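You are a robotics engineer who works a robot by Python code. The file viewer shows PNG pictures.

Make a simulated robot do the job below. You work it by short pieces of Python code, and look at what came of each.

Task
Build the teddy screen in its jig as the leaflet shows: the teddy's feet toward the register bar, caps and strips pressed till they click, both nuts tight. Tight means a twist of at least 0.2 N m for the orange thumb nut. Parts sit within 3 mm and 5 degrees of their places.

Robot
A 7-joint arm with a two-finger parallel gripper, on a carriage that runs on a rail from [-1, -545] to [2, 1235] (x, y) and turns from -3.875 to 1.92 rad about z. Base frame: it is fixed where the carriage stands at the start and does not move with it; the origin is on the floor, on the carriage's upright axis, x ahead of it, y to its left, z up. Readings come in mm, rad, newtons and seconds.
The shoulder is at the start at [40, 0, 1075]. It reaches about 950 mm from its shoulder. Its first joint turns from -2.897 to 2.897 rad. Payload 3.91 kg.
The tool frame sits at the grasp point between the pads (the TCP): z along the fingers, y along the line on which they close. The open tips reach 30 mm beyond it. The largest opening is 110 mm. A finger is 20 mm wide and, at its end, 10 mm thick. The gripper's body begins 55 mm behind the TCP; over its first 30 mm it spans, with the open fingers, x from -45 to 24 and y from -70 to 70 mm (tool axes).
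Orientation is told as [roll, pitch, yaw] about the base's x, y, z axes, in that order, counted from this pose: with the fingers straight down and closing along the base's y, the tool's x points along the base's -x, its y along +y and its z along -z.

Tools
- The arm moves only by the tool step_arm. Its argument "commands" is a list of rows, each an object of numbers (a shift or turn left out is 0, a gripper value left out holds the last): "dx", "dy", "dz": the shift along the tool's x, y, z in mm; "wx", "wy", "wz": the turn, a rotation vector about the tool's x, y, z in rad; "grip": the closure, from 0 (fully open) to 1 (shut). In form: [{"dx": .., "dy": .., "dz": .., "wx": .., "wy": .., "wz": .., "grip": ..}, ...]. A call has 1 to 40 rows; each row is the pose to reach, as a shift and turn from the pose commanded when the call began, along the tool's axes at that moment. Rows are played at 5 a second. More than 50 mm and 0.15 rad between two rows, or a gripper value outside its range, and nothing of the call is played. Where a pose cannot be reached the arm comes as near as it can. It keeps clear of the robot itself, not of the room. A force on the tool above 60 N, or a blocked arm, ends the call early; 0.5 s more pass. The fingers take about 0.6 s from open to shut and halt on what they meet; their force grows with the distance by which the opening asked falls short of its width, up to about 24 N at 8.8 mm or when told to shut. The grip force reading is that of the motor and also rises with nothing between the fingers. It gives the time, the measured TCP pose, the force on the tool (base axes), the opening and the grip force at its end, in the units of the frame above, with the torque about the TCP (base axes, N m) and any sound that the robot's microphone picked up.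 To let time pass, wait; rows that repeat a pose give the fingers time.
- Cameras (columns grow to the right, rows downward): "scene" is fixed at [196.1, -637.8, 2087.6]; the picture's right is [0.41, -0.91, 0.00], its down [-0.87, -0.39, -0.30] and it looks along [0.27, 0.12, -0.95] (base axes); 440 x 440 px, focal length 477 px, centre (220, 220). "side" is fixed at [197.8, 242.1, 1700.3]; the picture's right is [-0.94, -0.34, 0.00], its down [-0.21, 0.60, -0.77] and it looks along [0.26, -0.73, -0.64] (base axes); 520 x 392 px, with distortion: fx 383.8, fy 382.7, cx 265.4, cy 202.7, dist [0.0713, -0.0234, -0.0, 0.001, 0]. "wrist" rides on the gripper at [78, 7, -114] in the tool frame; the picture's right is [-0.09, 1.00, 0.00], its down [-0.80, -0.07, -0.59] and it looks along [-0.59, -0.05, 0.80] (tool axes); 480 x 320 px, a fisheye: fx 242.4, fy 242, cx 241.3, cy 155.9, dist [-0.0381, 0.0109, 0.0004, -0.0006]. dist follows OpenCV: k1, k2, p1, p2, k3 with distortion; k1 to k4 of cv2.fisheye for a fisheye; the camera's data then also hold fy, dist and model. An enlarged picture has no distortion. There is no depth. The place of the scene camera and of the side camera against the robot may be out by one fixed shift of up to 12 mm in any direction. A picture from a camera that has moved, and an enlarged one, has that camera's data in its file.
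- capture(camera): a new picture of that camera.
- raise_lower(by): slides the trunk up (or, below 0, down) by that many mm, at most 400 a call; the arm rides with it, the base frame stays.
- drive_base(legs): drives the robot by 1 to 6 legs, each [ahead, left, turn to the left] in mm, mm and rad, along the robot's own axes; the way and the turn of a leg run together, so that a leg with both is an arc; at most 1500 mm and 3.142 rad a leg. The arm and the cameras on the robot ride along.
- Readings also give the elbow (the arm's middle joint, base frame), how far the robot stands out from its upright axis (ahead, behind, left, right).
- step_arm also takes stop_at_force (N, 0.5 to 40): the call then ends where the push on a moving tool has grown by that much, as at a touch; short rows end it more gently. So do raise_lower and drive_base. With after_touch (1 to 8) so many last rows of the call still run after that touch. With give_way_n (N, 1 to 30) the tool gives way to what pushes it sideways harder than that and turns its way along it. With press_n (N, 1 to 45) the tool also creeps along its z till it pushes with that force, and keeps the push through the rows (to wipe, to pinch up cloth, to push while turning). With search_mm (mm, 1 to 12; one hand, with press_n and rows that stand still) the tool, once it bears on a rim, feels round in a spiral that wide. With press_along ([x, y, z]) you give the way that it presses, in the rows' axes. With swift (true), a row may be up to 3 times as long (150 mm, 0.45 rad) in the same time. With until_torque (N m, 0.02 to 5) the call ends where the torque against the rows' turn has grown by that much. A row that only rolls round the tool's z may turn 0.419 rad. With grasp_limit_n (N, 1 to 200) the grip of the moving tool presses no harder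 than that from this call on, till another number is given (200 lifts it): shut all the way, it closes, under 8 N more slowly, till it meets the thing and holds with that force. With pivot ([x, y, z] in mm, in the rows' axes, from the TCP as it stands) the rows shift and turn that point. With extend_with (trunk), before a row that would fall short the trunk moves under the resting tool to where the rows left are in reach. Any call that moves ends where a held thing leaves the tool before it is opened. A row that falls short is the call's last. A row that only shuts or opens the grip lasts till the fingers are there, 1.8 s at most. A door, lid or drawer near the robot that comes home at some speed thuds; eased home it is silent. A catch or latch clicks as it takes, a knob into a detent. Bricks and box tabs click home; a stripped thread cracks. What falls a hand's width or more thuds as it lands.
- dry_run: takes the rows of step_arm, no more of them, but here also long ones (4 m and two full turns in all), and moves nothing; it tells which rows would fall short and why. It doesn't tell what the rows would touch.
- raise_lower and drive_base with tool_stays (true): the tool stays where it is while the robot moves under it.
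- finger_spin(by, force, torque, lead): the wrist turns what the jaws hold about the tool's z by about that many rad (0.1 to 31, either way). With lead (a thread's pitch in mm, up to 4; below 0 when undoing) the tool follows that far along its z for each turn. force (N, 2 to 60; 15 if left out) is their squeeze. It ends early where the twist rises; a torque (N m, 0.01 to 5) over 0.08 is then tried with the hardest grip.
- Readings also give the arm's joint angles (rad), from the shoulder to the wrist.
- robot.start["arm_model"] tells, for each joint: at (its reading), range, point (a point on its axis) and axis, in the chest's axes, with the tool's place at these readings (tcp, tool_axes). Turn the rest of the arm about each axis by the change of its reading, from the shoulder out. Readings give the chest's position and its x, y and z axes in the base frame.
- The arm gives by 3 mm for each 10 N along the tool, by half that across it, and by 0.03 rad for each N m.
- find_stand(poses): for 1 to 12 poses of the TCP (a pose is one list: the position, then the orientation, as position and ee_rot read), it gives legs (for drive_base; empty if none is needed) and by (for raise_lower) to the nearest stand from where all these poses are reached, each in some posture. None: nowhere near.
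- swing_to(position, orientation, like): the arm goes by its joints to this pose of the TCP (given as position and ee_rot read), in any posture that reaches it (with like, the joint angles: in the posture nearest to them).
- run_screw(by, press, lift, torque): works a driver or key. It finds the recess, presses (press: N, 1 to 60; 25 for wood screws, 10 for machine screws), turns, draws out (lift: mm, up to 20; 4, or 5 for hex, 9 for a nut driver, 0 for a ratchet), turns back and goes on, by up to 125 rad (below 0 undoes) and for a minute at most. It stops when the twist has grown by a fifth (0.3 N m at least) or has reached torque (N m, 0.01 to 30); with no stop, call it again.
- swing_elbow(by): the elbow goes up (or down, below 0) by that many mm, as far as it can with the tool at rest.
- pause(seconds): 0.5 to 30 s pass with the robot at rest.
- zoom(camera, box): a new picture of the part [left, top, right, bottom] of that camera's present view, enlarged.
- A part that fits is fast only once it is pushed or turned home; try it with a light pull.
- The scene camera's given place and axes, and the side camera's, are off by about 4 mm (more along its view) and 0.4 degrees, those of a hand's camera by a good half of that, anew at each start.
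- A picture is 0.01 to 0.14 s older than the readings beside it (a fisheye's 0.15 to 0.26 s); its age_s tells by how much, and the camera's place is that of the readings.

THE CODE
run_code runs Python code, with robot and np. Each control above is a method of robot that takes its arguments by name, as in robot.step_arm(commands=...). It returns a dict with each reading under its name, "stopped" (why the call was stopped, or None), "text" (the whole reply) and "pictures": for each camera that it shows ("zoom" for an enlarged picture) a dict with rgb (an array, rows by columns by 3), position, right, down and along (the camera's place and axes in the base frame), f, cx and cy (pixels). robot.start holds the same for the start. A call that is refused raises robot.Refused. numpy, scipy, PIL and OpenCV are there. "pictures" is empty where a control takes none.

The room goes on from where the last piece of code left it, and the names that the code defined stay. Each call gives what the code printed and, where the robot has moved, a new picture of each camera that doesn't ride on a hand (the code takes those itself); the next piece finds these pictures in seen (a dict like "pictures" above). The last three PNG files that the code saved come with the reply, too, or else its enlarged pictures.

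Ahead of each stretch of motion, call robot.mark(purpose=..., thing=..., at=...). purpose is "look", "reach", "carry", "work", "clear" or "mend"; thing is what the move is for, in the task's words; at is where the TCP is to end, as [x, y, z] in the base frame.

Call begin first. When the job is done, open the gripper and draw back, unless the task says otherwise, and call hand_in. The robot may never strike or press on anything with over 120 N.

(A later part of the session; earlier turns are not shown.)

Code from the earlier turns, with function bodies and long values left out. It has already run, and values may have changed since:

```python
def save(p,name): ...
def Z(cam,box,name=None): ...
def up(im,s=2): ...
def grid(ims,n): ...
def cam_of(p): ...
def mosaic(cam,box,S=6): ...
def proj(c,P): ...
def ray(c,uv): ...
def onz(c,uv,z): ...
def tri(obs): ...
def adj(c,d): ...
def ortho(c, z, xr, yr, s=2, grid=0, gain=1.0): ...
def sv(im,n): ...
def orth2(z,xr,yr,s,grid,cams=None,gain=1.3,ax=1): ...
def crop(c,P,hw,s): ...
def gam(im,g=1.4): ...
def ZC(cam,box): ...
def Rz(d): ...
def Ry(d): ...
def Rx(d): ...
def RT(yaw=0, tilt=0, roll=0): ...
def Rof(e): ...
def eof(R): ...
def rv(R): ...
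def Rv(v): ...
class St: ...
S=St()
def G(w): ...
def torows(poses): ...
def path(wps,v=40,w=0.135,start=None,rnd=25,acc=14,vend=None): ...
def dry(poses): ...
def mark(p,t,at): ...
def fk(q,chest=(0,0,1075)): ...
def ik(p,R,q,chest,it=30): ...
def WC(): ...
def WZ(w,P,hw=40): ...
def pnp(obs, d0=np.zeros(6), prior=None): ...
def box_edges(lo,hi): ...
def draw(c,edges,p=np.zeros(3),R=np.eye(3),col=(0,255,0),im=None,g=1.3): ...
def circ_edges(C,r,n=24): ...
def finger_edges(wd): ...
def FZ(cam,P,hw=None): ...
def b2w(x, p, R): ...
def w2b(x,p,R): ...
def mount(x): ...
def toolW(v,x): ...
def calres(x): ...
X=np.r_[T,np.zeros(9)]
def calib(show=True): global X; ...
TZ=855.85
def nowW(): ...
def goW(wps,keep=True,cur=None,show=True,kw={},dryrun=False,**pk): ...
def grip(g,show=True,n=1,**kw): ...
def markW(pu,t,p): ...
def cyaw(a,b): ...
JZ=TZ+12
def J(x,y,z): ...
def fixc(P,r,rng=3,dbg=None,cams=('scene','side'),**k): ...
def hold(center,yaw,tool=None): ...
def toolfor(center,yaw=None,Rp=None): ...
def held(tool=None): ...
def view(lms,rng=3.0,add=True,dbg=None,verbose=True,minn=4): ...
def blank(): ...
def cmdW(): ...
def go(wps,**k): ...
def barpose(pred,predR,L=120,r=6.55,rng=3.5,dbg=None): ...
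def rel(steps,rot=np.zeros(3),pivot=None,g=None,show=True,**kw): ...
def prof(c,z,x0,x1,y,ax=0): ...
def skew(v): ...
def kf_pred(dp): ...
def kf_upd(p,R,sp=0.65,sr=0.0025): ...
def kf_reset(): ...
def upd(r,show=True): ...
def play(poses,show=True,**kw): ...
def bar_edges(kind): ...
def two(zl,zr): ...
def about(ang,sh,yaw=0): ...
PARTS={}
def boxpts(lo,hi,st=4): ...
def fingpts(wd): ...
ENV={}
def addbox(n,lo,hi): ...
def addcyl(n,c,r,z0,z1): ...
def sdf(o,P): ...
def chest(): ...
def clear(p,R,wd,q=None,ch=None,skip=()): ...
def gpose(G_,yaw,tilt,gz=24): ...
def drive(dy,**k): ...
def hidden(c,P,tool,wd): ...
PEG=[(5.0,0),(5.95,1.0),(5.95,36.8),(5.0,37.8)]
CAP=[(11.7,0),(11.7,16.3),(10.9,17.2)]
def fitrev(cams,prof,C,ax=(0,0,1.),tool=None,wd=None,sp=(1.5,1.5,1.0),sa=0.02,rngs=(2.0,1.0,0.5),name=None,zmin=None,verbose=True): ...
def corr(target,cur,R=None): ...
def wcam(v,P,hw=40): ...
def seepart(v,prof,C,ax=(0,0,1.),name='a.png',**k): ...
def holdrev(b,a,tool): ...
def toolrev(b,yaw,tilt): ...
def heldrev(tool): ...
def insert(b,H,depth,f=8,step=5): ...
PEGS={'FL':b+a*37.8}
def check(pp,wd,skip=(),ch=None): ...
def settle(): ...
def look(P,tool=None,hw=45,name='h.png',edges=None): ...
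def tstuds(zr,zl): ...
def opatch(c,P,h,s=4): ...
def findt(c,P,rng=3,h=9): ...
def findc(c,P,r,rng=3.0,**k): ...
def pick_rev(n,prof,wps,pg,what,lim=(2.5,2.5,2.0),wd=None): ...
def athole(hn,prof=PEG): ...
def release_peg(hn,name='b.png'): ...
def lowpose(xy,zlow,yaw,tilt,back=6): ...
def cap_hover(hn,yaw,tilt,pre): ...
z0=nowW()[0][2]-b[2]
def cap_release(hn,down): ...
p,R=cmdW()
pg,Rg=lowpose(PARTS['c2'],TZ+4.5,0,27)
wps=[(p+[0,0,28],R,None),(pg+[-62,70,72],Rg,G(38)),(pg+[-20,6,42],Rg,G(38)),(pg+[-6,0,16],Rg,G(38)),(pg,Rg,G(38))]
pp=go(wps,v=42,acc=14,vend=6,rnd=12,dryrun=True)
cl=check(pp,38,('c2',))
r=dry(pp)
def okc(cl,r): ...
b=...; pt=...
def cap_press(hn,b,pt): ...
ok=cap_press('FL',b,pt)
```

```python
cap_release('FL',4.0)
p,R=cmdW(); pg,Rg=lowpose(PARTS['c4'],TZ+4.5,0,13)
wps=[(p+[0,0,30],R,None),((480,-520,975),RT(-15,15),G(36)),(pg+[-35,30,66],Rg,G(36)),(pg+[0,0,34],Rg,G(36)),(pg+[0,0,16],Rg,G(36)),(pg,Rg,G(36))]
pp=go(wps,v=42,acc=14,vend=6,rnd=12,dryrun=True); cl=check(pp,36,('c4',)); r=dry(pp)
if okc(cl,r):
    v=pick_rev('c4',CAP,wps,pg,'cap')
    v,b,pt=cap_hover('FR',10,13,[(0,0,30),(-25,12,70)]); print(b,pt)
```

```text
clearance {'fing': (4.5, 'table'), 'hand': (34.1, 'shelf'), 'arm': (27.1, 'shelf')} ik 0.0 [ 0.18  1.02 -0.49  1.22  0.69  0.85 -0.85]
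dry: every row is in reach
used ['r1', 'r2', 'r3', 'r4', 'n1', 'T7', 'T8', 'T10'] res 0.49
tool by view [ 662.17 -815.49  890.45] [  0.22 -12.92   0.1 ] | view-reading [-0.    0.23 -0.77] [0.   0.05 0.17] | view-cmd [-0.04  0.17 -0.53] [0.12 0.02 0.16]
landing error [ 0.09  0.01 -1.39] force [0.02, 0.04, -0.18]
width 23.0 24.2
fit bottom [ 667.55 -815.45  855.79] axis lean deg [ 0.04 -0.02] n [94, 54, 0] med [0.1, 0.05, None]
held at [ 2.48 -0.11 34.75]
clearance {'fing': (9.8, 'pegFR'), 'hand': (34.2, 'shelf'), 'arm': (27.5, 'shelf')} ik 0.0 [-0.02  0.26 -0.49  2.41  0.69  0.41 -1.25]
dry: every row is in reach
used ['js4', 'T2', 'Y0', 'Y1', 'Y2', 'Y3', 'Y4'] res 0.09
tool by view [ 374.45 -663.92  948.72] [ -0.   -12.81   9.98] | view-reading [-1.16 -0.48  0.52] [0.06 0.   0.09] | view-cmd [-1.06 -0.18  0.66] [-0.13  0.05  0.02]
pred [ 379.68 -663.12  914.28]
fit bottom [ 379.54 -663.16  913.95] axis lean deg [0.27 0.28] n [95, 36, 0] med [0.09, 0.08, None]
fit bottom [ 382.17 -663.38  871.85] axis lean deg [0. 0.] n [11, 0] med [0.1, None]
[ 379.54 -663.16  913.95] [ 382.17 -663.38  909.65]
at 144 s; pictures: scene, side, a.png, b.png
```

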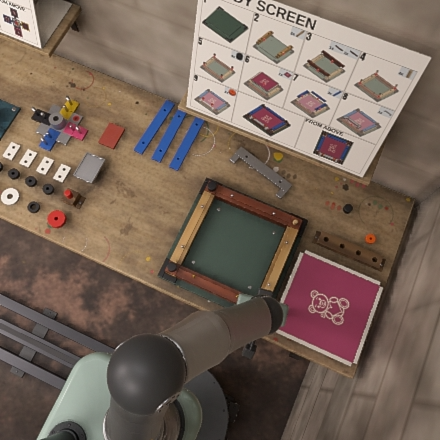

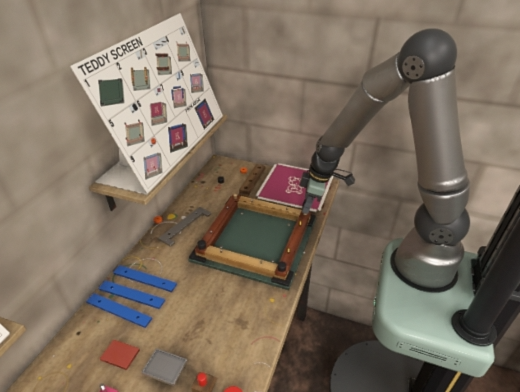

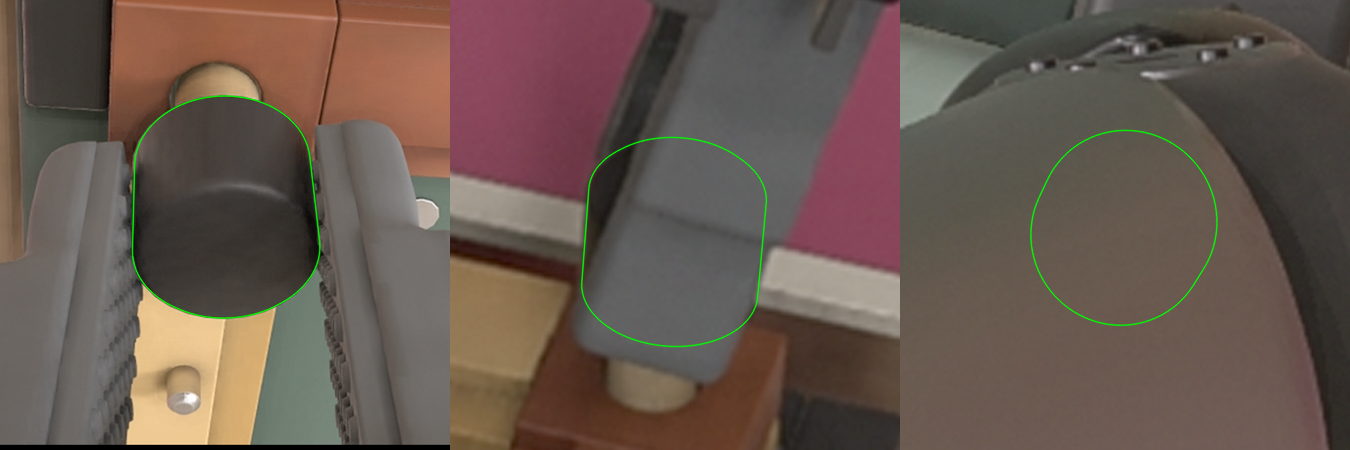

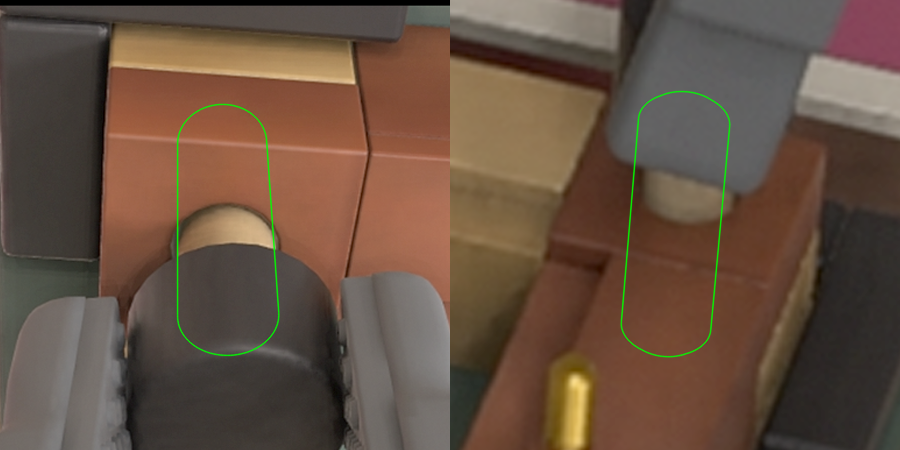

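```python
c=wcam(v,(381,-663.3,JZ+30)); f=findc(c,(380.9,-663.3,JZ+30),6.55,1.2,arc=(100,260),tol=.4); print(f)
pt=np.array([380.85,-663.35,909.65]) if f is None or abs(f['P'][0]-380.85)>.8 else np.r_[(f['P'][:2]+[380.85,-663.35])/2,909.65]
def cap_press(hn,b,pt):
    d=pt-b; markW('work','cap',nowW()[0]+[d[0],d[1],d[2]-12]); z0=nowW()[0][2]-b[2]
    r=rel([(d[0],d[1],z) for z in (d[2]*.35,d[2]+.6,d[2]-3.5,d[2]-7.5,d[2]-11,d[2]-14,d[2]-17,d[2]-20,d[2]-23,d[2]-25)],stop_at_force=20,show=False)
    print('heard',r.get('heard'),'force',r['ft_force'],'cap bottom',nowW()[0][2]-z0)
    if r.get('heard') and 'snap' in str(r['heard']):
        if not r['stopped']: print('no stop'); return False
        r=rel([(0,0,2.5)],show=False); settle(); print('pull',S.r['mean force'],'cap bottom',nowW()[0][2]-z0)
        return S.r['mean force'][2]<-0.9
    return False
ok=cap_press('FR',b,pt); print(ok)
look(np.r_[pt[:2],900],hw=35)
```

```text
{'P': array([ 381.27, -664.1 ,  897.85]), 'r': np.float64(6.763058325055382), 'rms': 0.04475206325123171, 'inl': 0.9166666666666666, 'uv': array([233.1, 248.1])}
['heard: snap', "stopped in row 9: the force on the tool changed by as much as was asked; the commanded pose now lies on the row's line, as far along as the tool got"]
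STOPPED: stopped in row 9: the force on the tool changed by as much as was asked; the commanded pose now lies on the row's line, as far along as the tool got
heard snap force [-1.6, 2.4, -0.8] cap bottom 898.7457847280981
pull [-0.01, 0.21, -1.44] cap bottom 899.8451705731367
True
at 148 s; pictures: scene, side, h.png
```

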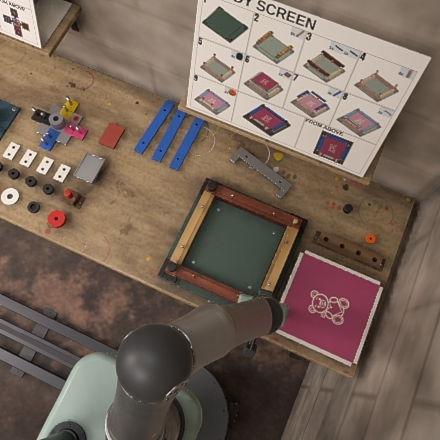

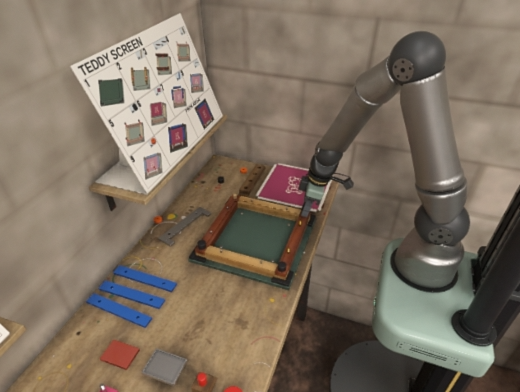

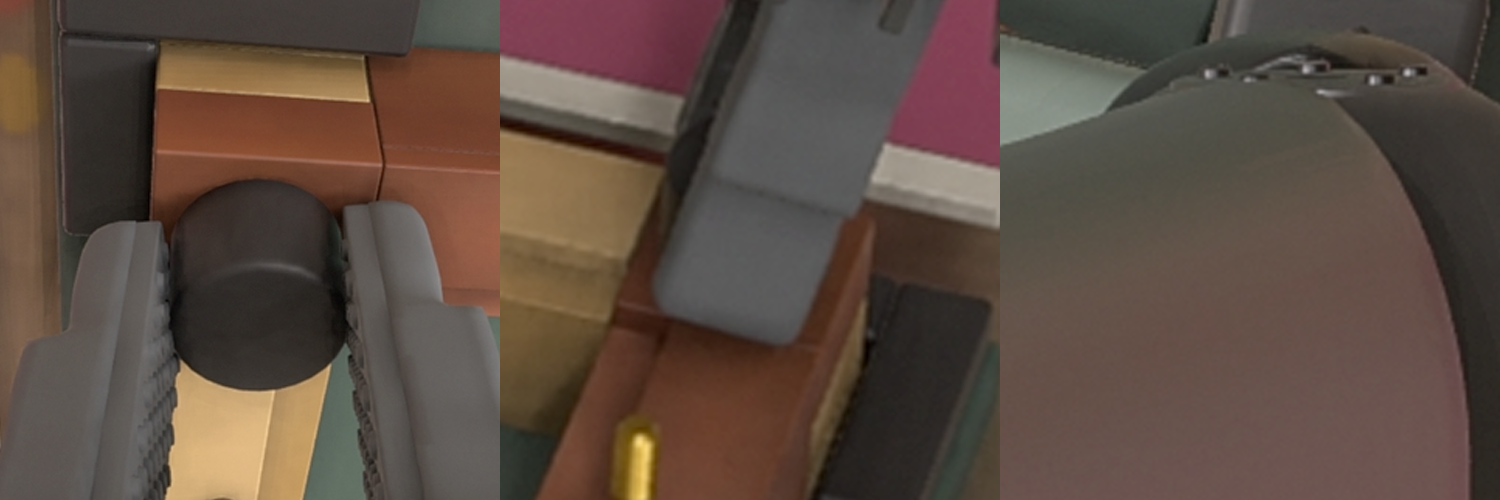

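```python
cap_release('FR',2.0)
p,R=cmdW(); pg,Rg=lowpose(PARTS['c3'],TZ+4.5,0,31)
wps=[(p+[0,0,30],R,None),((540,-730,965),RT(3,26),G(38)),(pg+[-60,8,58],Rg,G(38)),(pg+[-18,0,28],Rg,G(38)),(pg,Rg,G(38))]
pp=go(wps,v=42,acc=14,vend=6,rnd=12,dryrun=True); cl=check(pp,38,('c3',)); r=dry(pp)
if okc(cl,r):
    v=pick_rev('c3',CAP,wps,pg,'cap')
    f=fitrev([FZ('side',PEGS['BR']),FZ('scene',PEGS['BR']),wcam(v,PEGS['BR'],44)],PEG,np.r_[PEGS['BR'][:2],JZ+4],tool=v['tool'],sp=(.8,.8,.2),sa=0.01,zmin=JZ+31,rngs=(1.5,.8,.5)); PEGS['BR']=f[0]+f[1]*37.8
    v,b,pt=cap_hover('BR',0,31,[(-10,0,24),(-48,25,68)]); print(b,pt)
```

```text
clearance {'fing': (4.5, 'table'), 'hand': (45.3, 'shelf'), 'arm': (36.8, 'shelf')} ik 0.0 [ 0.18  0.99 -0.36  1.32  1.03  0.54 -1.14]
dry: every row is in reach
used ['r3', 'n1', 'T3', 'T4', 'T7', 'T10'] res 0.15
tool by view [ 716.57 -781.74  889.85] [ -0.1  -30.95   0.04] | view-reading [ 0.52 -0.45 -0.08] [-0.02 -0.1   0.03] | view-cmd [ 0.53 -0.64 -0.46] [-0.07  0.02  0.02]
landing error [ 0.09 -1.19 -1.37] force [-0.03, -0.26, 0.42]
width 22.8 23.5
fit bottom [ 728.99 -781.96  855.97] axis lean deg [ 0.03 -0.02] n [91, 41, 0] med [0.06, 0.12, None]
held at [ 6.59 -0.24 35.36]
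fit bottom [ 621.4  -663.75  871.82] axis lean deg [0.02 0.02] n [57, 55, 0] med [0.08, 0.05, None]
clearance {'fing': (9.0, 'pegBR'), 'hand': (43.0, 'shelf'), 'arm': (36.2, 'shelf')} ik 0.0001 [ 0.06  0.59 -0.25  1.9   1.12  0.29 -1.27]
dry: every row is in reach
used ['js1', 'js2', 'r1', 'r2', 'r3', 'r4', 'Rb', 'n1', 'T3', 'T4', 'T5', 'T7', 'T9', 'T10'] res 0.38
tool by view [ 609.12 -664.17  947.1 ] [ -0.12 -30.99   0.03] | view-reading [-1.37 -0.67  0.32] [-0.04 -0.14  0.  ] | view-cmd [-0.57 -0.74  0.19] [-0.   -0.07 -0.01]
pred [ 621.69 -664.48  913.39]
fit bottom [ 621.96 -664.46  913.07] axis lean deg [-0.08 -0.04] n [90, 51, 0] med [0.05, 0.1, None]
fit bottom [ 621.46 -663.73  871.85] axis lean deg [0. 0.] n [22, 13] med [0.08, 0.04]
[ 621.96 -664.46  913.07] [ 621.46 -663.73  909.65]
at 156 s; pictures: scene, side, a.png, b.png
```

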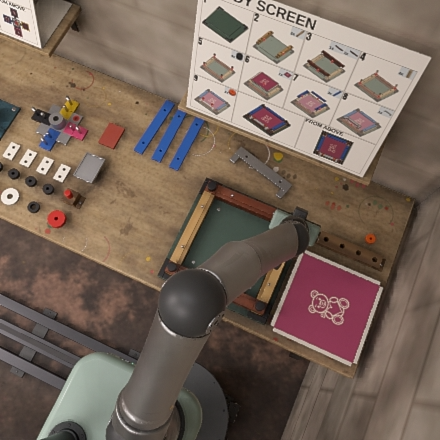

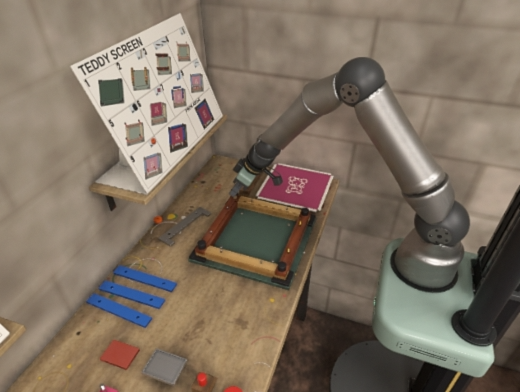

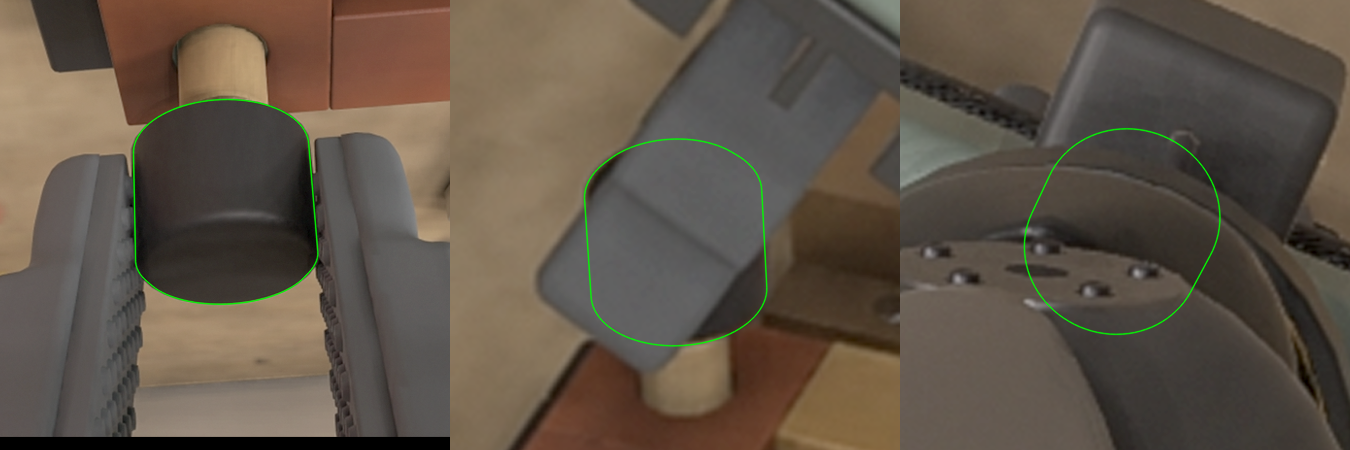

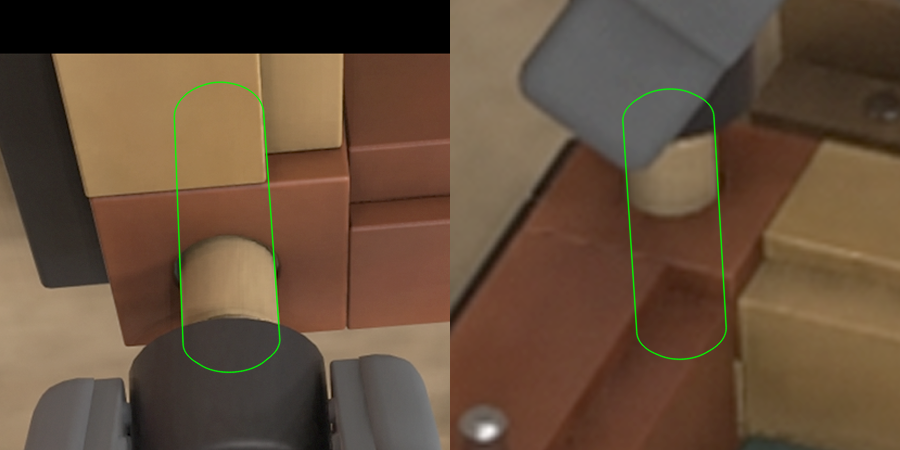

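```python
ok=cap_press('BR',b,pt); print(ok)
if ok: cap_release('BR',2.0)
look(np.r_[pt[:2],900],hw=35)
```

```text
['heard: snap', "stopped in row 10: the force on the tool changed by as much as was asked; the commanded pose now lies on the row's line, as far along as the tool got"]
STOPPED: stopped in row 10: the force on the tool changed by as much as was asked; the commanded pose now lies on the row's line, as far along as the tool got
heard snap force [-0.2, -1.2, 1.0] cap bottom 897.9711516758117
pull [0.25, -0.28, -1.75] cap bottom 898.8721716726577
True
at 161 s; pictures: scene, side, h.png
```

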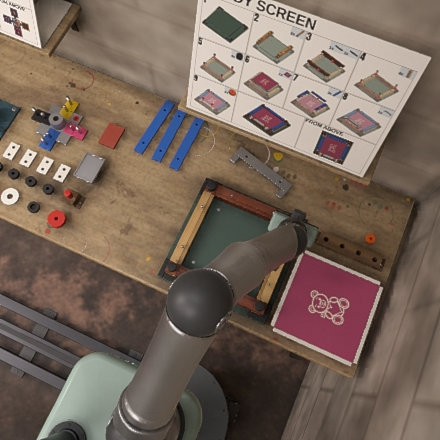

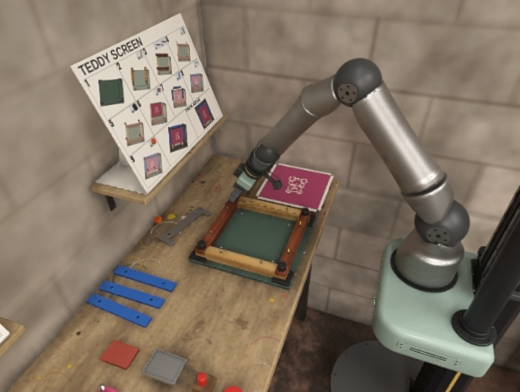

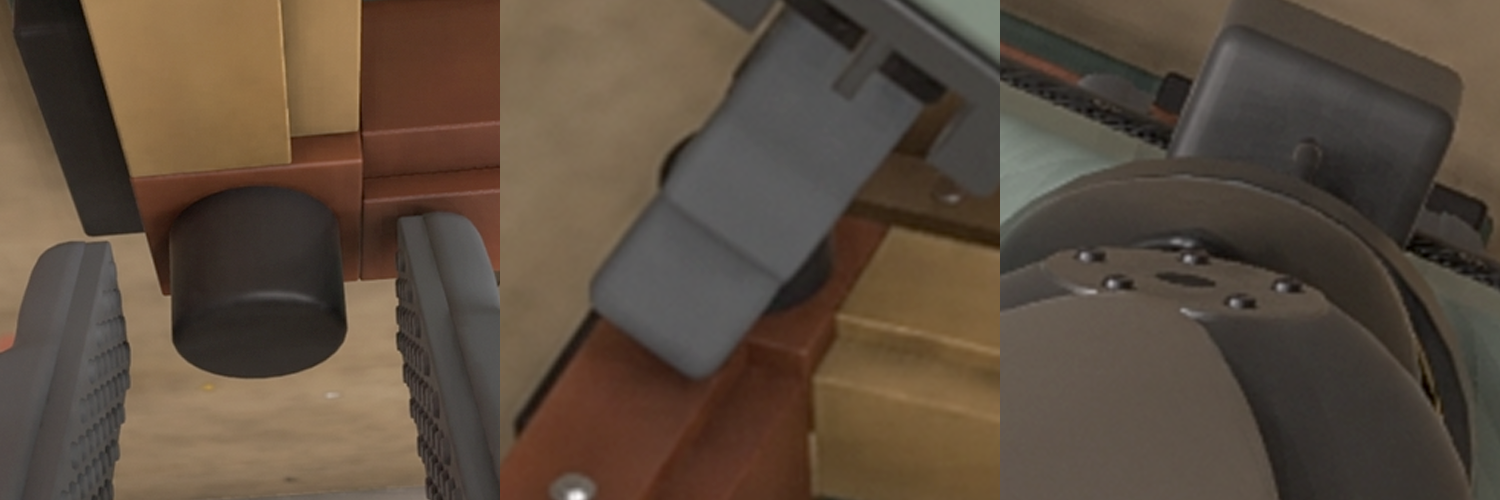

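```python
def sim(pp,q,ch,wd=12,skip=(),every=4,label=''):
    best={}; out=[]; q=np.array(q,float)
    for i,(p,R,g) in enumerate(pp):
        qp=q.copy(); o,q,e=clear(*b2w(X,p,R),wd,q,ch,skip)
        for k_,x in o.items():
            if k_ not in best or x[0]<best[k_][0]: best[k_]=x
        if i%every==0 or i==len(pp)-1 or e>1e-3: print(label,i,q,'e %.3f dq %.2f'%(e,np.abs(q-qp).max()),'elb',fk(q,ch)[2][3].round(0))
    print(label,best); return q
def toB(wps): return [(*w2b(X,np.array(p,float),R),g) for p,R,g in wps]
SC=np.array([455.2,-818.9,879.4]); DEP=26
def spose(c,yaw,pitch,roll):
    R=RT(yaw,90-pitch,roll); return np.array(c,float)-R[:,2]*(113.3+30-DEP),R
FC=np.array([501.0,-543.5,895.5])
q0=np.array(S.r['joint angles']); p,R=cmdW()
for roll in(90,-90):
  for ch in (chest(),):
    print('=== roll',roll,ch)
    pp0,Rp=spose(SC,-.14,0,roll)
    w1=[(p+[0,0,30],R,None),((500,-760,985),RT(0,45,roll*.25),G(20)),((340,-819,950),RT(0,75,roll*.8),G(14)),(pp0+[-45,0,12],Rp,G(14)),(pp0+[-38,0,0],Rp,G(14))]
    pa=path(toB(w1),v=40); q=sim(pa,q0,ch,label='reach')
    w2=[(pp0,Rp,None),(*spose(SC+[0,0,55],0,0,roll),None),(*spose((555,-775,945),-14,0,roll),None),(*spose((560,-715,945),-36,0,roll),None),(*spose((530,-620,940),-64,0,roll),None),(*spose(FC+[0,0,40],-90,3,roll),None),(*spose(FC+[0,0,12],-90,6,roll),None)]
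    pb=path(toB(w2),start=pa[-1],v=40); q=sim(pb,q,ch,label='carry',skip=('screen',))
```

```text
=== roll 90 [  -1.3 -529.1 1075.8]
reach 0 [ 0.09  0.6  -0.21  1.9   1.13  0.26 -1.29] e 0.000 dq 0.03 elb [ 281. -560. 1370.]
reach 4 [ 0.59  0.41  0.06  2.17  1.85  0.35 -1.97] e 0.000 dq 0.20 elb [ 195. -630. 1409.]
reach 8 [ 0.85  0.45 -0.02  2.38  2.01  0.86 -2.  ] e 0.000 dq 0.13 elb [ 171. -679. 1401.]
reach 12 [ 1.13  0.65 -0.05  2.47  1.95  1.32 -1.86] e 0.000 dq 0.10 elb [ 147. -764. 1356.]
reach 16 [ 1.32  1.04 -0.03  2.36  1.79  1.65 -1.82] e 0.000 dq 0.06 elb [ 123. -866. 1235.]
reach 17 [ 1.32  1.06 -0.02  2.35  1.8   1.65 -1.83] e 0.000 dq 0.02 elb [ 125. -868. 1229.]
reach {'fing': (-4.8, 'capBR'), 'hand': (52.6, 'screen'), 'arm': (20.0, 'rwall')}
carry 0 [ 1.31  1.06 -0.01  2.35  1.82  1.64 -1.82] e 0.000 dq 0.02 elb [ 130. -867. 1229.]
carry 4 [ 1.19  0.89  0.17  2.48  2.18  1.59 -1.83] e 0.000 dq 0.21 elb [ 164. -821. 1287.]
carry 7 [ 1.02  1.02  0.58  2.56  2.86  1.78 -2.14] e 0.008 dq 0.23 elb [ 234. -809. 1247.]
carry 8 [ 1.19  1.4   0.94  2.55  2.86  1.9  -2.63] e 0.007 dq 0.50 elb [ 208. -869. 1118.]
carry 9 [ 1.15  1.75  1.13  2.5   2.74  2.01 -3.  ] e 0.063 dq 0.37 elb [ 220. -855.  992.]
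carry 10 [ 0.96  1.85  1.22  2.44  2.72  2.01 -3.  ] e 0.381 dq 0.19 elb [ 273. -806.  957.]
carry 11 [ 0.77  1.95  1.32  2.36  2.66  2.01 -3.  ] e 0.676 dq 0.19 elb [ 314. -746.  926.]
carry 12 [ 0.59  2.06  1.47  2.27  2.53  2.01 -3.  ] e 0.916 dq 0.18 elb [ 337. -683.  894.]
carry 13 [ 0.42  2.06  1.59  2.17  2.43  2.01 -3.  ] e 1.132 dq 0.17 elb [ 361. -630.  898.]
carry 14 [ 0.27  2.06  1.73  2.07  2.26  2.01 -3.  ] e 1.334 dq 0.17 elb [ 375. -585.  903.]
carry 15 [ 0.13  2.06  1.94  2.01  1.89  2.01 -3.  ] e 1.633 dq 0.37 elb [ 382. -539.  909.]
carry 16 [-0.13  2.06  2.38  2.01  1.28  2.01 -3.  ] e 2.082 dq 0.61 elb [ 381. -457.  921.]
carry 17 [-0.39  2.06  2.57  2.09  1.09  2.01 -3.  ] e 2.268 dq 0.25 elb [ 356. -378.  925.]
carry 18 [-0.39  2.06  2.57  2.11  1.09  2.01 -3.  ] e 2.293 dq 0.02 elb [ 355. -378.  925.]
carry {'fing': (0.0, 'frame'), 'hand': (-15.4, 'capFL'), 'arm': (-47.8, 'frame')}
=== roll -90 [  -1.3 -529.1 1075.8]
reach 0 [ 0.09  0.6  -0.21  1.9   1.13  0.26 -1.29] e 0.000 dq 0.03 elb [ 281. -560. 1370.]
reach 4 [ 0.62  0.41  0.11  2.18  1.9   0.32 -2.67] e 0.000 dq 0.33 elb [ 192. -634. 1410.]
reach 6 [ 0.19  0.44 -0.54  2.32  2.08  0.75 -3.  ] e 0.050 dq 0.58 elb [ 224. -585. 1405.]
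reach 7 [-0.23  0.79 -1.15  2.38  2.17  1.24 -3.  ] e 0.014 dq 0.60 elb [ 319. -498. 1333.]
reach 8 [-0.29  1.13 -1.34  2.43  2.32  1.64 -3.  ] e 0.001 dq 0.40 elb [ 382. -466. 1231.]
reach 10 [-0.18  1.52 -1.41  2.49  2.65  2.01 -3.  ] e 0.150 dq 0.15 elb [ 419. -498. 1088.]
reach 11 [-0.09  1.65 -1.39  2.51  2.83  2.01 -3.  ] e 0.387 dq 0.18 elb [ 419. -531. 1040.]
reach 12 [ 0.01  1.72 -1.34  2.54  2.86  2.01 -3.  ] e 0.654 dq 0.10 elb [ 413. -569. 1012.]
reach 13 [ 0.05  1.77 -1.2   2.57  2.86  2.01 -3.  ] e 0.911 dq 0.14 elb [ 406. -585.  987.]
reach 14 [ 0.07  1.82 -1.03  2.57  2.86  2.01 -3.  ] e 1.174 dq 0.16 elb [ 399. -588.  963.]
reach 15 [ 0.08  1.87 -0.89  2.57  2.86  2.01 -3.  ] e 1.427 dq 0.14 elb [ 392. -586.  942.]
reach 16 [ 0.06  1.88 -0.83  2.57  2.86  2.01 -3.  ] e 1.520 dq 0.06 elb [ 390. -578.  935.]
reach 17 [ 0.05  1.88 -0.81  2.57  2.86  2.01 -3.  ] e 1.526 dq 0.01 elb [ 391. -573.  934.]
reach {'fing': (-4.8, 'capBR'), 'hand': (32.1, 'rwall'), 'arm': (-30.0, 'ts2')}
carry 0 [ 0.02  1.87 -0.83  2.57  2.86  2.01 -3.  ] e 1.487 dq 0.02 elb [ 394. -565.  941.]
carry 1 [-0.03  1.83 -0.86  2.57  2.86  2.01 -3.  ] e 1.403 dq 0.05 elb [ 401. -548.  955.]
carry 2 [-0.03  1.79 -0.95  2.57  2.86  2.01 -3.  ] e 1.310 dq 0.08 elb [ 406. -550.  972.]
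carry 3 [-0.08  1.74 -1.02  2.57  2.86  2.01 -3.  ] e 1.167 dq 0.08 elb [ 412. -531.  994.]
carry 4 [-0.27  1.67 -1.06  2.57  2.86  2.01 -3.  ] e 0.994 dq 0.19 elb [ 410. -460. 1018.]
carry 5 [-0.46  1.64 -1.1   2.57  2.86  1.97 -3.  ] e 0.919 dq 0.19 elb [ 393. -393. 1034.]
carry 6 [-0.7   1.72 -1.12  2.57  2.86  1.7  -3.  ] e 0.928 dq 0.27 elb [ 346. -315. 1003.]
carry 7 [-1.    1.92 -1.13  2.57  2.86  1.4  -3.  ] e 0.975 dq 0.31 elb [ 257. -252.  929.]
carry 8 [-1.45  2.06 -1.22  2.57  2.86  0.8  -2.39] e 0.461 dq 0.61 elb [ 113. -206.  886.]
carry 9 [-1.51  2.06 -1.27  2.5   2.86  0.49 -2.27] e 0.176 dq 0.31 elb [  93. -201.  887.]
carry 12 [-1.5   1.6  -1.18  2.17  2.67 -0.44 -2.37] e 0.000 dq 0.31 elb [ 101. -153. 1050.]
carry 16 [-1.25  1.4  -1.03  1.59  2.86 -1.32 -2.6 ] e 0.000 dq 0.17 elb [ 190. -181. 1121.]
carry 18 [-1.2   1.38 -0.96  1.55  2.86 -1.34 -2.56] e 0.000 dq 0.02 elb [ 204. -189. 1127.]
carry {'fing': (0.0, 'frame'), 'hand': (-15.4, 'capFL'), 'arm': (-17.2, 'ts2')}
at 161 s; pictures: none, as the robot has not moved
```

```python
ch=np.array([-1.3,-270,1075.8]); sols={}
for roll in(90,-90):
    pp0,Rp=spose(SC,-.14,0,roll); pre=toB([(pp0+[-40,0,0],Rp,G(14))])[0]
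    for j3 in(0,-0.35):
      for j7 in(1.2,-1.8):
        q,e=ik(pre[0],pre[1],[1.4+j3,1.1,j3,1.3,-1.5,-1.5,j7],ch,80)
        if e>1e-3: continue
        print('=== roll',roll,q)
        w2=[(pp0,Rp,None),(*spose(SC+[0,0,56],0,0,roll),None),(*spose((470,-760,945),-8,0,roll),None),(*spose((490,-660,945),-42,0,roll),None),(*spose(FC+[0,0,45],-90,2,roll),None),(*spose(FC+[0,0,12],-90,6,roll),None)]
        pe=spose(FC+[0,0,12],-90,6,roll)
        w2+=[(pe[0]+[0,0,10],RT(-90,45,roll),None)]
        pb=path(toB(w2),start=pre,v=40); q2=sim(pb,q,ch,label='carry',skip=('screen','frame'),every=6); sols[roll,j3]=q
```

```text
=== roll 90 [ 1.47  1.18  0.02  1.55 -1.48 -1.51  1.98]
carry 0 [ 1.46  1.18  0.03  1.54 -1.47 -1.5   1.99] e 0.000 dq 0.01 elb [  81. -633. 1185.]
carry 6 [ 1.37  0.88  0.19  2.18 -0.95 -1.4   1.56] e 0.000 dq 0.22 elb [ 109. -579. 1289.]
carry 12 [ 0.86  1.05  0.7   2.36  0.57 -2.01  1.16] e 0.010 dq 0.30 elb [ 281. -515. 1240.]
carry 13 [ 0.69  1.02  0.67  2.26  0.86 -2.01  1.24] e 0.001 dq 0.28 elb [ 316. -468. 1248.]
carry 18 [ 0.49  1.03  0.74  1.94  1.43 -1.84  1.21] e 0.000 dq 0.09 elb [ 350. -409. 1249.]
carry 23 [ 0.76  0.93  0.98  1.98  1.58 -1.51  1.03] e 0.000 dq 0.01 elb [ 291. -465. 1285.]
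carry {'fing': (3.6, 'table'), 'hand': (-7.9, 'capFL'), 'arm': (30.5, 'capFL')}
=== roll 90 [ 1.31  1.19 -0.2   1.55 -1.32 -1.67  2.01]
carry 0 [ 1.3   1.19 -0.2   1.54 -1.31 -1.65  2.01] e 0.000 dq 0.01 elb [ 131. -625. 1181.]
carry 6 [ 1.14  0.87 -0.06  2.18 -0.87 -1.55  1.67] e 0.000 dq 0.20 elb [ 168. -557. 1292.]
carry 12 [ 0.78  0.99  0.61  2.36  0.64 -1.96  1.25] e 0.000 dq 0.22 elb [ 293. -489. 1258.]
carry 18 [ 0.49  1.03  0.74  1.94  1.43 -1.84  1.21] e 0.000 dq 0.09 elb [ 350. -409. 1249.]
carry 23 [ 0.76  0.93  0.98  1.98  1.58 -1.51  1.03] e 0.000 dq 0.01 elb [ 291. -465. 1285.]
carry {'fing': (3.6, 'table'), 'hand': (-7.9, 'capFL'), 'arm': (30.5, 'capFL')}
=== roll -90 [ 1.41  1.18 -0.06  1.55 -1.42 -1.57 -1.15]
carry 0 [ 1.4   1.18 -0.05  1.54 -1.41 -1.55 -1.15] e 0.000 dq 0.01 elb [  99. -631. 1185.]
carry 6 [ 1.29  0.87  0.1   2.18 -0.92 -1.45 -1.54] e 0.000 dq 0.21 elb [ 130. -572. 1291.]
carry 12 [ 0.86  1.04  0.69  2.36  0.58 -2.01 -1.97] e 0.004 dq 0.25 elb [ 282. -513. 1242.]
carry 13 [ 0.69  1.02  0.67  2.26  0.86 -2.01 -1.9 ] e 0.001 dq 0.28 elb [ 316. -468. 1248.]
carry 18 [ 0.49  1.03  0.74  1.94  1.43 -1.84 -1.93] e 0.000 dq 0.09 elb [ 350. -409. 1249.]
carry 23 [ 0.76  0.93  0.98  1.98  1.58 -1.51 -2.11] e 0.000 dq 0.01 elb [ 291. -465. 1285.]
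carry {'fing': (3.6, 'table'), 'hand': (-7.9, 'capFL'), 'arm': (30.5, 'capFL')}
=== roll -90 [ 1.47  1.18  0.02  1.55 -1.47 -1.51 -1.16]
carry 0 [ 1.45  1.18  0.02  1.54 -1.46 -1.5  -1.16] e 0.000 dq 0.01 elb [  82. -633. 1185.]
carry 6 [ 1.36  0.88  0.19  2.18 -0.95 -1.4  -1.58] e 0.000 dq 0.22 elb [ 110. -579. 1289.]
carry 12 [ 0.86  1.05  0.7   2.36  0.58 -2.01 -1.98] e 0.009 dq 0.29 elb [ 281. -515. 1240.]
carry 13 [ 0.69  1.02  0.67  2.26  0.86 -2.01 -1.9 ] e 0.001 dq 0.28 elb [ 316. -468. 1248.]
carry 18 [ 0.49  1.03  0.74  1.94  1.43 -1.84 -1.93] e 0.000 dq 0.09 elb [ 350. -409. 1249.]
carry 23 [ 0.76  0.93  0.98  1.98  1.58 -1.51 -2.11] e 0.000 dq 0.01 elb [ 291. -465. 1285.]
carry {'fing': (3.6, 'table'), 'hand': (-7.9, 'capFL'), 'arm': (30.5, 'capFL')}
=== roll -90 [ 1.19  1.23 -0.37  1.55 -1.2  -1.78 -1.09]
carry 0 [ 1.18  1.23 -0.36  1.54 -1.19 -1.77 -1.09] e 0.000 dq 0.01 elb [ 168. -617. 1171.]
carry 6 [ 0.97  0.89 -0.25  2.18 -0.8  -1.65 -1.37] e 0.000 dq 0.18 elb [ 212. -538. 1286.]
carry 12 [ 0.61  0.91  0.44  2.36  0.75 -1.85 -1.76] e 0.000 dq 0.24 elb [ 312. -440. 1281.]
carry 18 [ 0.49  1.03  0.74  1.94  1.43 -1.84 -1.93] e 0.000 dq 0.09 elb [ 350. -409. 1249.]
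carry 23 [ 0.76  0.93  0.98  1.98  1.58 -1.51 -2.11] e 0.000 dq 0.01 elb [ 291. -465. 1285.]
carry {'fing': (3.6, 'table'), 'hand': (-7.9, 'capFL'), 'arm': (30.5, 'capFL')}
=== roll -90 [ 1.3   1.19 -0.21  1.55 -1.32 -1.67 -1.13]
carry 0 [ 1.29  1.2  -0.2   1.54 -1.31 -1.66 -1.13] e 0.000 dq 0.01 elb [ 132. -625. 1181.]
carry 6 [ 1.13  0.87 -0.07  2.18 -0.87 -1.55 -1.46] e 0.000 dq 0.20 elb [ 170. -557. 1292.]
carry 12 [ 0.77  0.99  0.61  2.36  0.65 -1.96 -1.89] e 0.000 dq 0.22 elb [ 294. -488. 1259.]
carry 18 [ 0.49  1.03  0.74  1.94  1.43 -1.84 -1.93] e 0.000 dq 0.09 elb [ 350. -409. 1249.]
carry 23 [ 0.76  0.93  0.98  1.98  1.58 -1.51 -2.11] e 0.000 dq 0.01 elb [ 291. -465. 1285.]
carry {'fing': (3.6, 'table'), 'hand': (-7.9, 'capFL'), 'arm': (30.5, 'capFL')}
at 161 s; pictures: none, as the robot has not moved
```

```python
roll=-90; ch=np.array([-1.3,-240,1075.8])
pp0,Rp=spose(SC,-.14,0,roll); print(pp0,Rp.round(2)); pre=toB([(pp0+[-52,0,4],Rp,G(14))])[0]
qpre,e=ik(pre[0],pre[1],[1.35,1.2,-0.15,1.45,-1.35,-1.6,-1.13],ch,80); print(qpre,e)
def carry_wps(SC):
    return [(*spose(SC+[0,0,60],0,0,roll),None),(*spose((490,-780,995),-6,0,roll),None),(*spose((535,-680,1000),-40,1,roll),None),(*spose((515,-570,995),-78,3,roll),None),(*spose(FC+[0,0,62],-90,5,roll),None),(*spose(FC+[0,0,25],-90,6,roll),None)]
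pb=path(toB([(pp0,Rp,None)]+carry_wps(SC)),start=pre,v=40); q2=sim(pb,qpre,ch,label='carry',skip=('screen',),every=4)
# the way there
p,R=cmdW(); up_=(p+[-40,0,62],R,G(20)); pa=path(toB([(p+[0,0,30],R,None),up_]),v=40); q=sim(pa,q0,chest(),wd=38,label='lift',every=99)
for t in np.linspace(0,1,14): q,e=ik(pa[-1][0],pa[-1][1],q,chest()+t*(ch-chest()))
print('after drive',q,e)
for t in np.linspace(0,1,13):
    qq=q+(qpre-q)*t; pb_,Rb_,pts,_=fk(qq,ch); o,_,_=clear(*b2w(X,pb_,Rb_),14,qq,ch); print(round(t,2),pb_.round(0),o)
```

```text
[ 337.9  -818.61  879.4 ] [[-0. -0.  1.]
 [-1.  0. -0.]
 [-0. -1. -0.]]
[ 1.38  1.22 -0.16  1.43 -1.38 -1.63 -1.06] 9.339330273064788e-07
carry 0 [ 1.37  1.22 -0.15  1.43 -1.37 -1.62 -1.06] e 0.000 dq 0.01 elb [ 109. -603. 1170.]
carry 4 [ 1.28  1.02 -0.11  1.6  -1.29 -1.51 -1.04] e 0.000 dq 0.13 elb [ 133. -569. 1244.]
carry 8 [ 1.08  0.72  0.05  2.21 -0.61 -1.36 -1.47] e 0.000 dq 0.25 elb [ 171. -485. 1337.]
carry 12 [ 0.72  0.69  0.36  2.37  0.52 -1.56 -1.82] e 0.000 dq 0.27 elb [ 251. -408. 1345.]
carry 16 [ 0.44  0.89  0.56  2.02  1.31 -1.85 -1.95] e 0.000 dq 0.14 elb [ 333. -355. 1291.]
carry 19 [ 0.4   1.02  0.55  1.91  1.38 -1.89 -1.91] e 0.000 dq 0.01 elb [ 360. -354. 1247.]
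carry {'fing': (4.1, 'table'), 'hand': (26.0, 'table'), 'arm': (48.4, 'table')}
lift 0 [ 0.1   0.6  -0.21  1.9   1.14  0.26 -1.3 ] e 0.000 dq 0.02 elb [ 281. -561. 1369.]
lift 4 [ 0.01  0.43 -0.33  2.01  1.01  0.33 -1.19] e 0.000 dq 0.02 elb [ 231. -543. 1406.]
lift {'fing': (6.5, 'capBR'), 'hand': (74.9, 'capBR'), 'arm': (129.1, 'shelf')}
after drive [ 0.51  0.77 -0.4   1.44  0.98  0.79 -1.4 ] 3.5482238886819606e-06
0.0 [ 578. -656.  985.] {'fing': (56.9, 'capBR'), 'hand': (117.4, 'shelf'), 'arm': (171.3, 'shelf')}
0.08 [ 533. -728.  955.] {'fing': (46.5, 'screen'), 'hand': (91.2, 'frame'), 'arm': (184.7, 'capFR')}
0.17 [ 488. -794.  938.] {'fing': (28.2, 'screen'), 'hand': (79.1, 'screen'), 'arm': (160.4, 'capFR')}
0.25 [ 450. -851.  932.] {'fing': (21.9, 'screen'), 'hand': (59.8, 'screen'), 'arm': (140.7, 'capFR')}
0.33 [ 419. -897.  931.] {'fing': (16.6, 'rwall'), 'hand': (47.0, 'screen'), 'arm': (127.8, 'capFR')}
0.42 [ 398. -931.  931.] {'fing': (-18.0, 'rwall'), 'hand': (24.1, 'rwall'), 'arm': (116.5, 'screen')}
0.5 [ 384. -951.  930.] {'fing': (-37.7, 'rwall'), 'hand': (11.1, 'rwall'), 'arm': (99.5, 'screen')}
0.58 [ 375. -958.  925.] {'fing': (-42.1, 'rwall'), 'hand': (8.5, 'rwall'), 'arm': (93.3, 'screen')}
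0.67 [ 369. -950.  917.] {'fing': (-31.4, 'rwall'), 'hand': (11.0, 'rwall'), 'arm': (92.4, 'rwall')}
0.75 [ 360. -930.  905.] {'fing': (-6.9, 'rwall'), 'hand': (7.3, 'rwall'), 'arm': (86.1, 'rwall')}
0.83 [ 346. -898.  893.] {'fing': (-3.7, 'screen'), 'hand': (7.5, 'rwall'), 'arm': (83.0, 'rwall')}
0.92 [ 325. -858.  882.] {'fing': (-5.2, 'screen'), 'hand': (15.9, 'rwall'), 'arm': (83.0, 'rwall')}
1.0 [ 295. -812.  876.] {'fing': (11.3, 'table'), 'hand': (32.1, 'rwall'), 'arm': (86.1, 'rwall')}
at 161 s; pictures: none, as the robot has not moved
```

```python
p,R=cmdW(); pa=path(toB([(p+[-4,0,38],R,G(38))]),v=40); ql=sim(pa,q0,chest(),wd=38,label='lift',every=99)
for tgt,Rm in [((540,-745,1000),RT(-25,72,-45)),((530,-760,1000),RT(-30,75,-50))]:
    pm,Rmb,_=toB([(tgt,Rm,None)])[0]
    qm,e=ik(pm,Rmb,[0.4,0.45,-0.1,2.15,0.3,-0.6,-1.2],chest(),80); print('mid',qm,e)
    for t in np.linspace(0,1,7):
        qq=ql+(qm-ql)*t; pb_,Rb_,pts,_=fk(qq,chest()); o,_,_=clear(*b2w(X,pb_,Rb_),38,qq,chest()); print(round(t,2),pb_.round(0),o)
    q=qm
    for t in np.linspace(0,1,14): q,e=ik(pm,Rmb,q,chest()+t*(ch-chest()))
    print('after drive',q,e)
    w1=[((360,-812,985),RT(-5,86,-82),G(16)),(pp0+[-62,0,55],Rp,G(14)),(pp0+[-58,0,2],Rp,G(14)),(pp0+[-40,0,0],Rp,G(14))]
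    pc_=path(toB(w1),start=(pm,Rmb,G(38)),v=40,rnd=15); q=sim(pc_,q,ch,wd=16,label='approach',every=4)
```

```text
lift 0 [ 0.11  0.6  -0.2   1.91  1.15  0.25 -1.31] e 0.000 dq 0.01 elb [ 282. -562. 1369.]
lift 3 [ 0.02  0.54 -0.31  1.91  1.04  0.32 -1.18] e 0.000 dq 0.02 elb [ 266. -545. 1382.]
lift {'fing': (6.5, 'capBR'), 'hand': (73.4, 'capBR'), 'arm': (129.7, 'shelf')}
mid [ 0.46  0.51  0.11  2.34  0.1  -0.97 -0.87] 2.7607496537788356e-05
0.0 [ 614. -656.  962.] {'fing': (23.8, 'capBR'), 'hand': (96.2, 'shelf'), 'arm': (133.2, 'shelf')}
0.17 [ 591. -697.  945.] {'fing': (14.5, 'capBR'), 'hand': (78.2, 'frame'), 'arm': (154.1, 'shelf')}
0.33 [ 573. -729.  939.] {'fing': (26.1, 'screen'), 'hand': (60.2, 'frame'), 'arm': (152.8, 'capFR')}
0.5 [ 561. -750.  943.] {'fing': (28.0, 'screen'), 'hand': (51.9, 'frame'), 'arm': (132.5, 'capFR')}
0.67 [ 555. -759.  954.] {'fing': (39.1, 'screen'), 'hand': (54.0, 'frame'), 'arm': (116.4, 'capFR')}
0.83 [ 552. -755.  970.] {'fing': (57.6, 'screen'), 'hand': (59.0, 'frame'), 'arm': (105.2, 'capFR')}
1.0 [ 549. -738.  992.] {'fing': (82.5, 'screen'), 'hand': (66.3, 'frame'), 'arm': (97.4, 'capFR')}
after drive [ 0.94  0.76  0.06  1.75 -0.69 -0.7  -0.41] 3.087007693648707e-06
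approach 0 [ 0.95  0.77  0.06  1.75 -0.72 -0.73 -0.43] e 0.000 dq 0.03 elb [ 209. -476. 1323.]
approach 4 [ 1.12  0.84 -0.05  1.75 -1.04 -1.13 -0.65] e 0.000 dq 0.11 elb [ 171. -519. 1301.]
approach 8 [ 1.3   1.01 -0.15  1.57 -1.32 -1.51 -0.91] e 0.000 dq 0.09 elb [ 123. -571. 1247.]
approach 12 [ 1.37  1.23 -0.15  1.42 -1.37 -1.62 -1.06] e 0.000 dq 0.02 elb [ 107. -604. 1168.]
approach 13 [ 1.36  1.23 -0.15  1.42 -1.36 -1.62 -1.06] e 0.000 dq 0.01 elb [ 110. -604. 1167.]
approach {'fing': (5.5, 'table'), 'hand': (32.1, 'rwall'), 'arm': (86.1, 'rwall')}
mid [ 0.42  0.53  0.06  2.36  0.18 -1.06 -0.95] 2.290177763413931e-05
0.0 [ 614. -656.  962.] {'fing': (23.8, 'capBR'), 'hand': (96.2, 'shelf'), 'arm': (133.2, 'shelf')}
0.17 [ 591. -700.  944.] {'fing': (15.6, 'capBR'), 'hand': (76.1, 'frame'), 'arm': (154.5, 'shelf')}
0.33 [ 572. -735.  937.] {'fing': (24.1, 'screen'), 'hand': (56.6, 'frame'), 'arm': (149.0, 'capFR')}
0.5 [ 558. -758.  941.] {'fing': (26.3, 'screen'), 'hand': (49.7, 'frame'), 'arm': (126.7, 'capFR')}
0.67 [ 550. -769.  953.] {'fing': (38.0, 'screen'), 'hand': (54.8, 'frame'), 'arm': (108.8, 'capFR')}
0.83 [ 544. -767.  970.] {'fing': (57.1, 'screen'), 'hand': (61.1, 'frame'), 'arm': (96.3, 'capFR')}
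1.0 [ 539. -753.  992.] {'fing': (82.6, 'screen'), 'hand': (66.8, 'frame'), 'arm': (87.4, 'capFR')}
after drive [ 0.88  0.78 -0.03  1.76 -0.55 -0.77 -0.54] 2.493680401005999e-06
approach 0 [ 0.89  0.78 -0.03  1.77 -0.58 -0.8  -0.55] e 0.000 dq 0.03 elb [ 222. -470. 1319.]
approach 4 [ 1.09  0.87 -0.14  1.73 -1.01 -1.23 -0.7 ] e 0.000 dq 0.11 elb [ 180. -521. 1293.]
approach 8 [ 1.29  1.07 -0.24  1.54 -1.31 -1.63 -0.96] e 0.000 dq 0.09 elb [ 127. -579. 1227.]
approach 12 [ 1.31  1.24 -0.22  1.42 -1.31 -1.66 -1.05] e 0.000 dq 0.01 elb [ 125. -601. 1165.]
approach {'fing': (5.5, 'table'), 'hand': (32.1, 'rwall'), 'arm': (83.7, 'capFR')}
at 161 s; pictures: none, as the robot has not moved
```

```python
markW('reach','screen',pp0)
go([(p+[-4,0,30],R,G(38)),(p+[-22,-12,68],R,G(16))],v=40,acc=16,rnd=12,show=False)
pm,Rmb,_=toB([((540,-745,1010),RT(-25,72,-45),None)])[0]
qm,e=ik(pm,Rmb,[0.46,0.51,0.11,2.34,0.1,-0.97,-0.87],chest(),80)
r=robot.swing_to(position=[float(x) for x in pm],orientation=[float(x) for x in eof(Rmb)],like=[float(x) for x in qm]); upd(r); kf_reset()
if r['joint angles'][5]<0 and not r['stopped']:
    r=drive(290,tool_stays=True); print(r["robot x, y, heading"])
blank()
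```

```text
time_s: 164.6 | position: [548.2, -737.9, 1002.1] | ee_rot: [-1.135, -0.741, 0.833] | ft_force: [-0.5, 0.0, -0.1] | torque: [0.06, 0.04, -0.01] | gripper_width: 15.6 | finger_force: 0.0 | joint angles: [0.442, 0.478, 0.08, 2.347, 0.099, -0.941, -0.853] | elbow: [230.0, -615.3, 1397.9]
   meas-cmd [-48.31 -69.16  10.63] [-42.66 -29.72   5.4 ] W [ 539.45 -744.63 1009.63]
time_s: 171.0 | position: [548.5, -737.4, 1001.6] | ee_rot: [-1.134, -0.739, 0.83] | ft_force: [0.5, -0.4, -0.2] | torque: [0.02, 0.0, 0.03] | gripper_width: 15.6 | finger_force: 0.0 | joint angles: [0.93, 0.745, 0.035, 1.747, -0.709, -0.689, -0.377] | elbow: [215.2, -466.6, 1330.3]
   meas-cmd [ 0.3  0.5 -0.5] [-0.06  0.11 -0.13] W [ 539.75 -744.13 1009.13]
[-3.3, -237.3, 0.007]
at 171 s; pictures: scene, side, a.png
```

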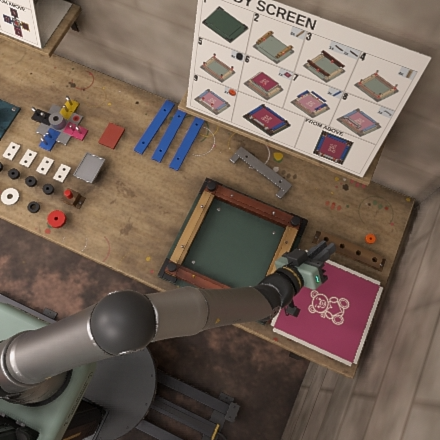

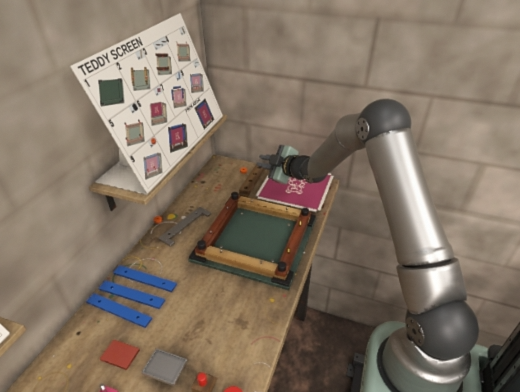

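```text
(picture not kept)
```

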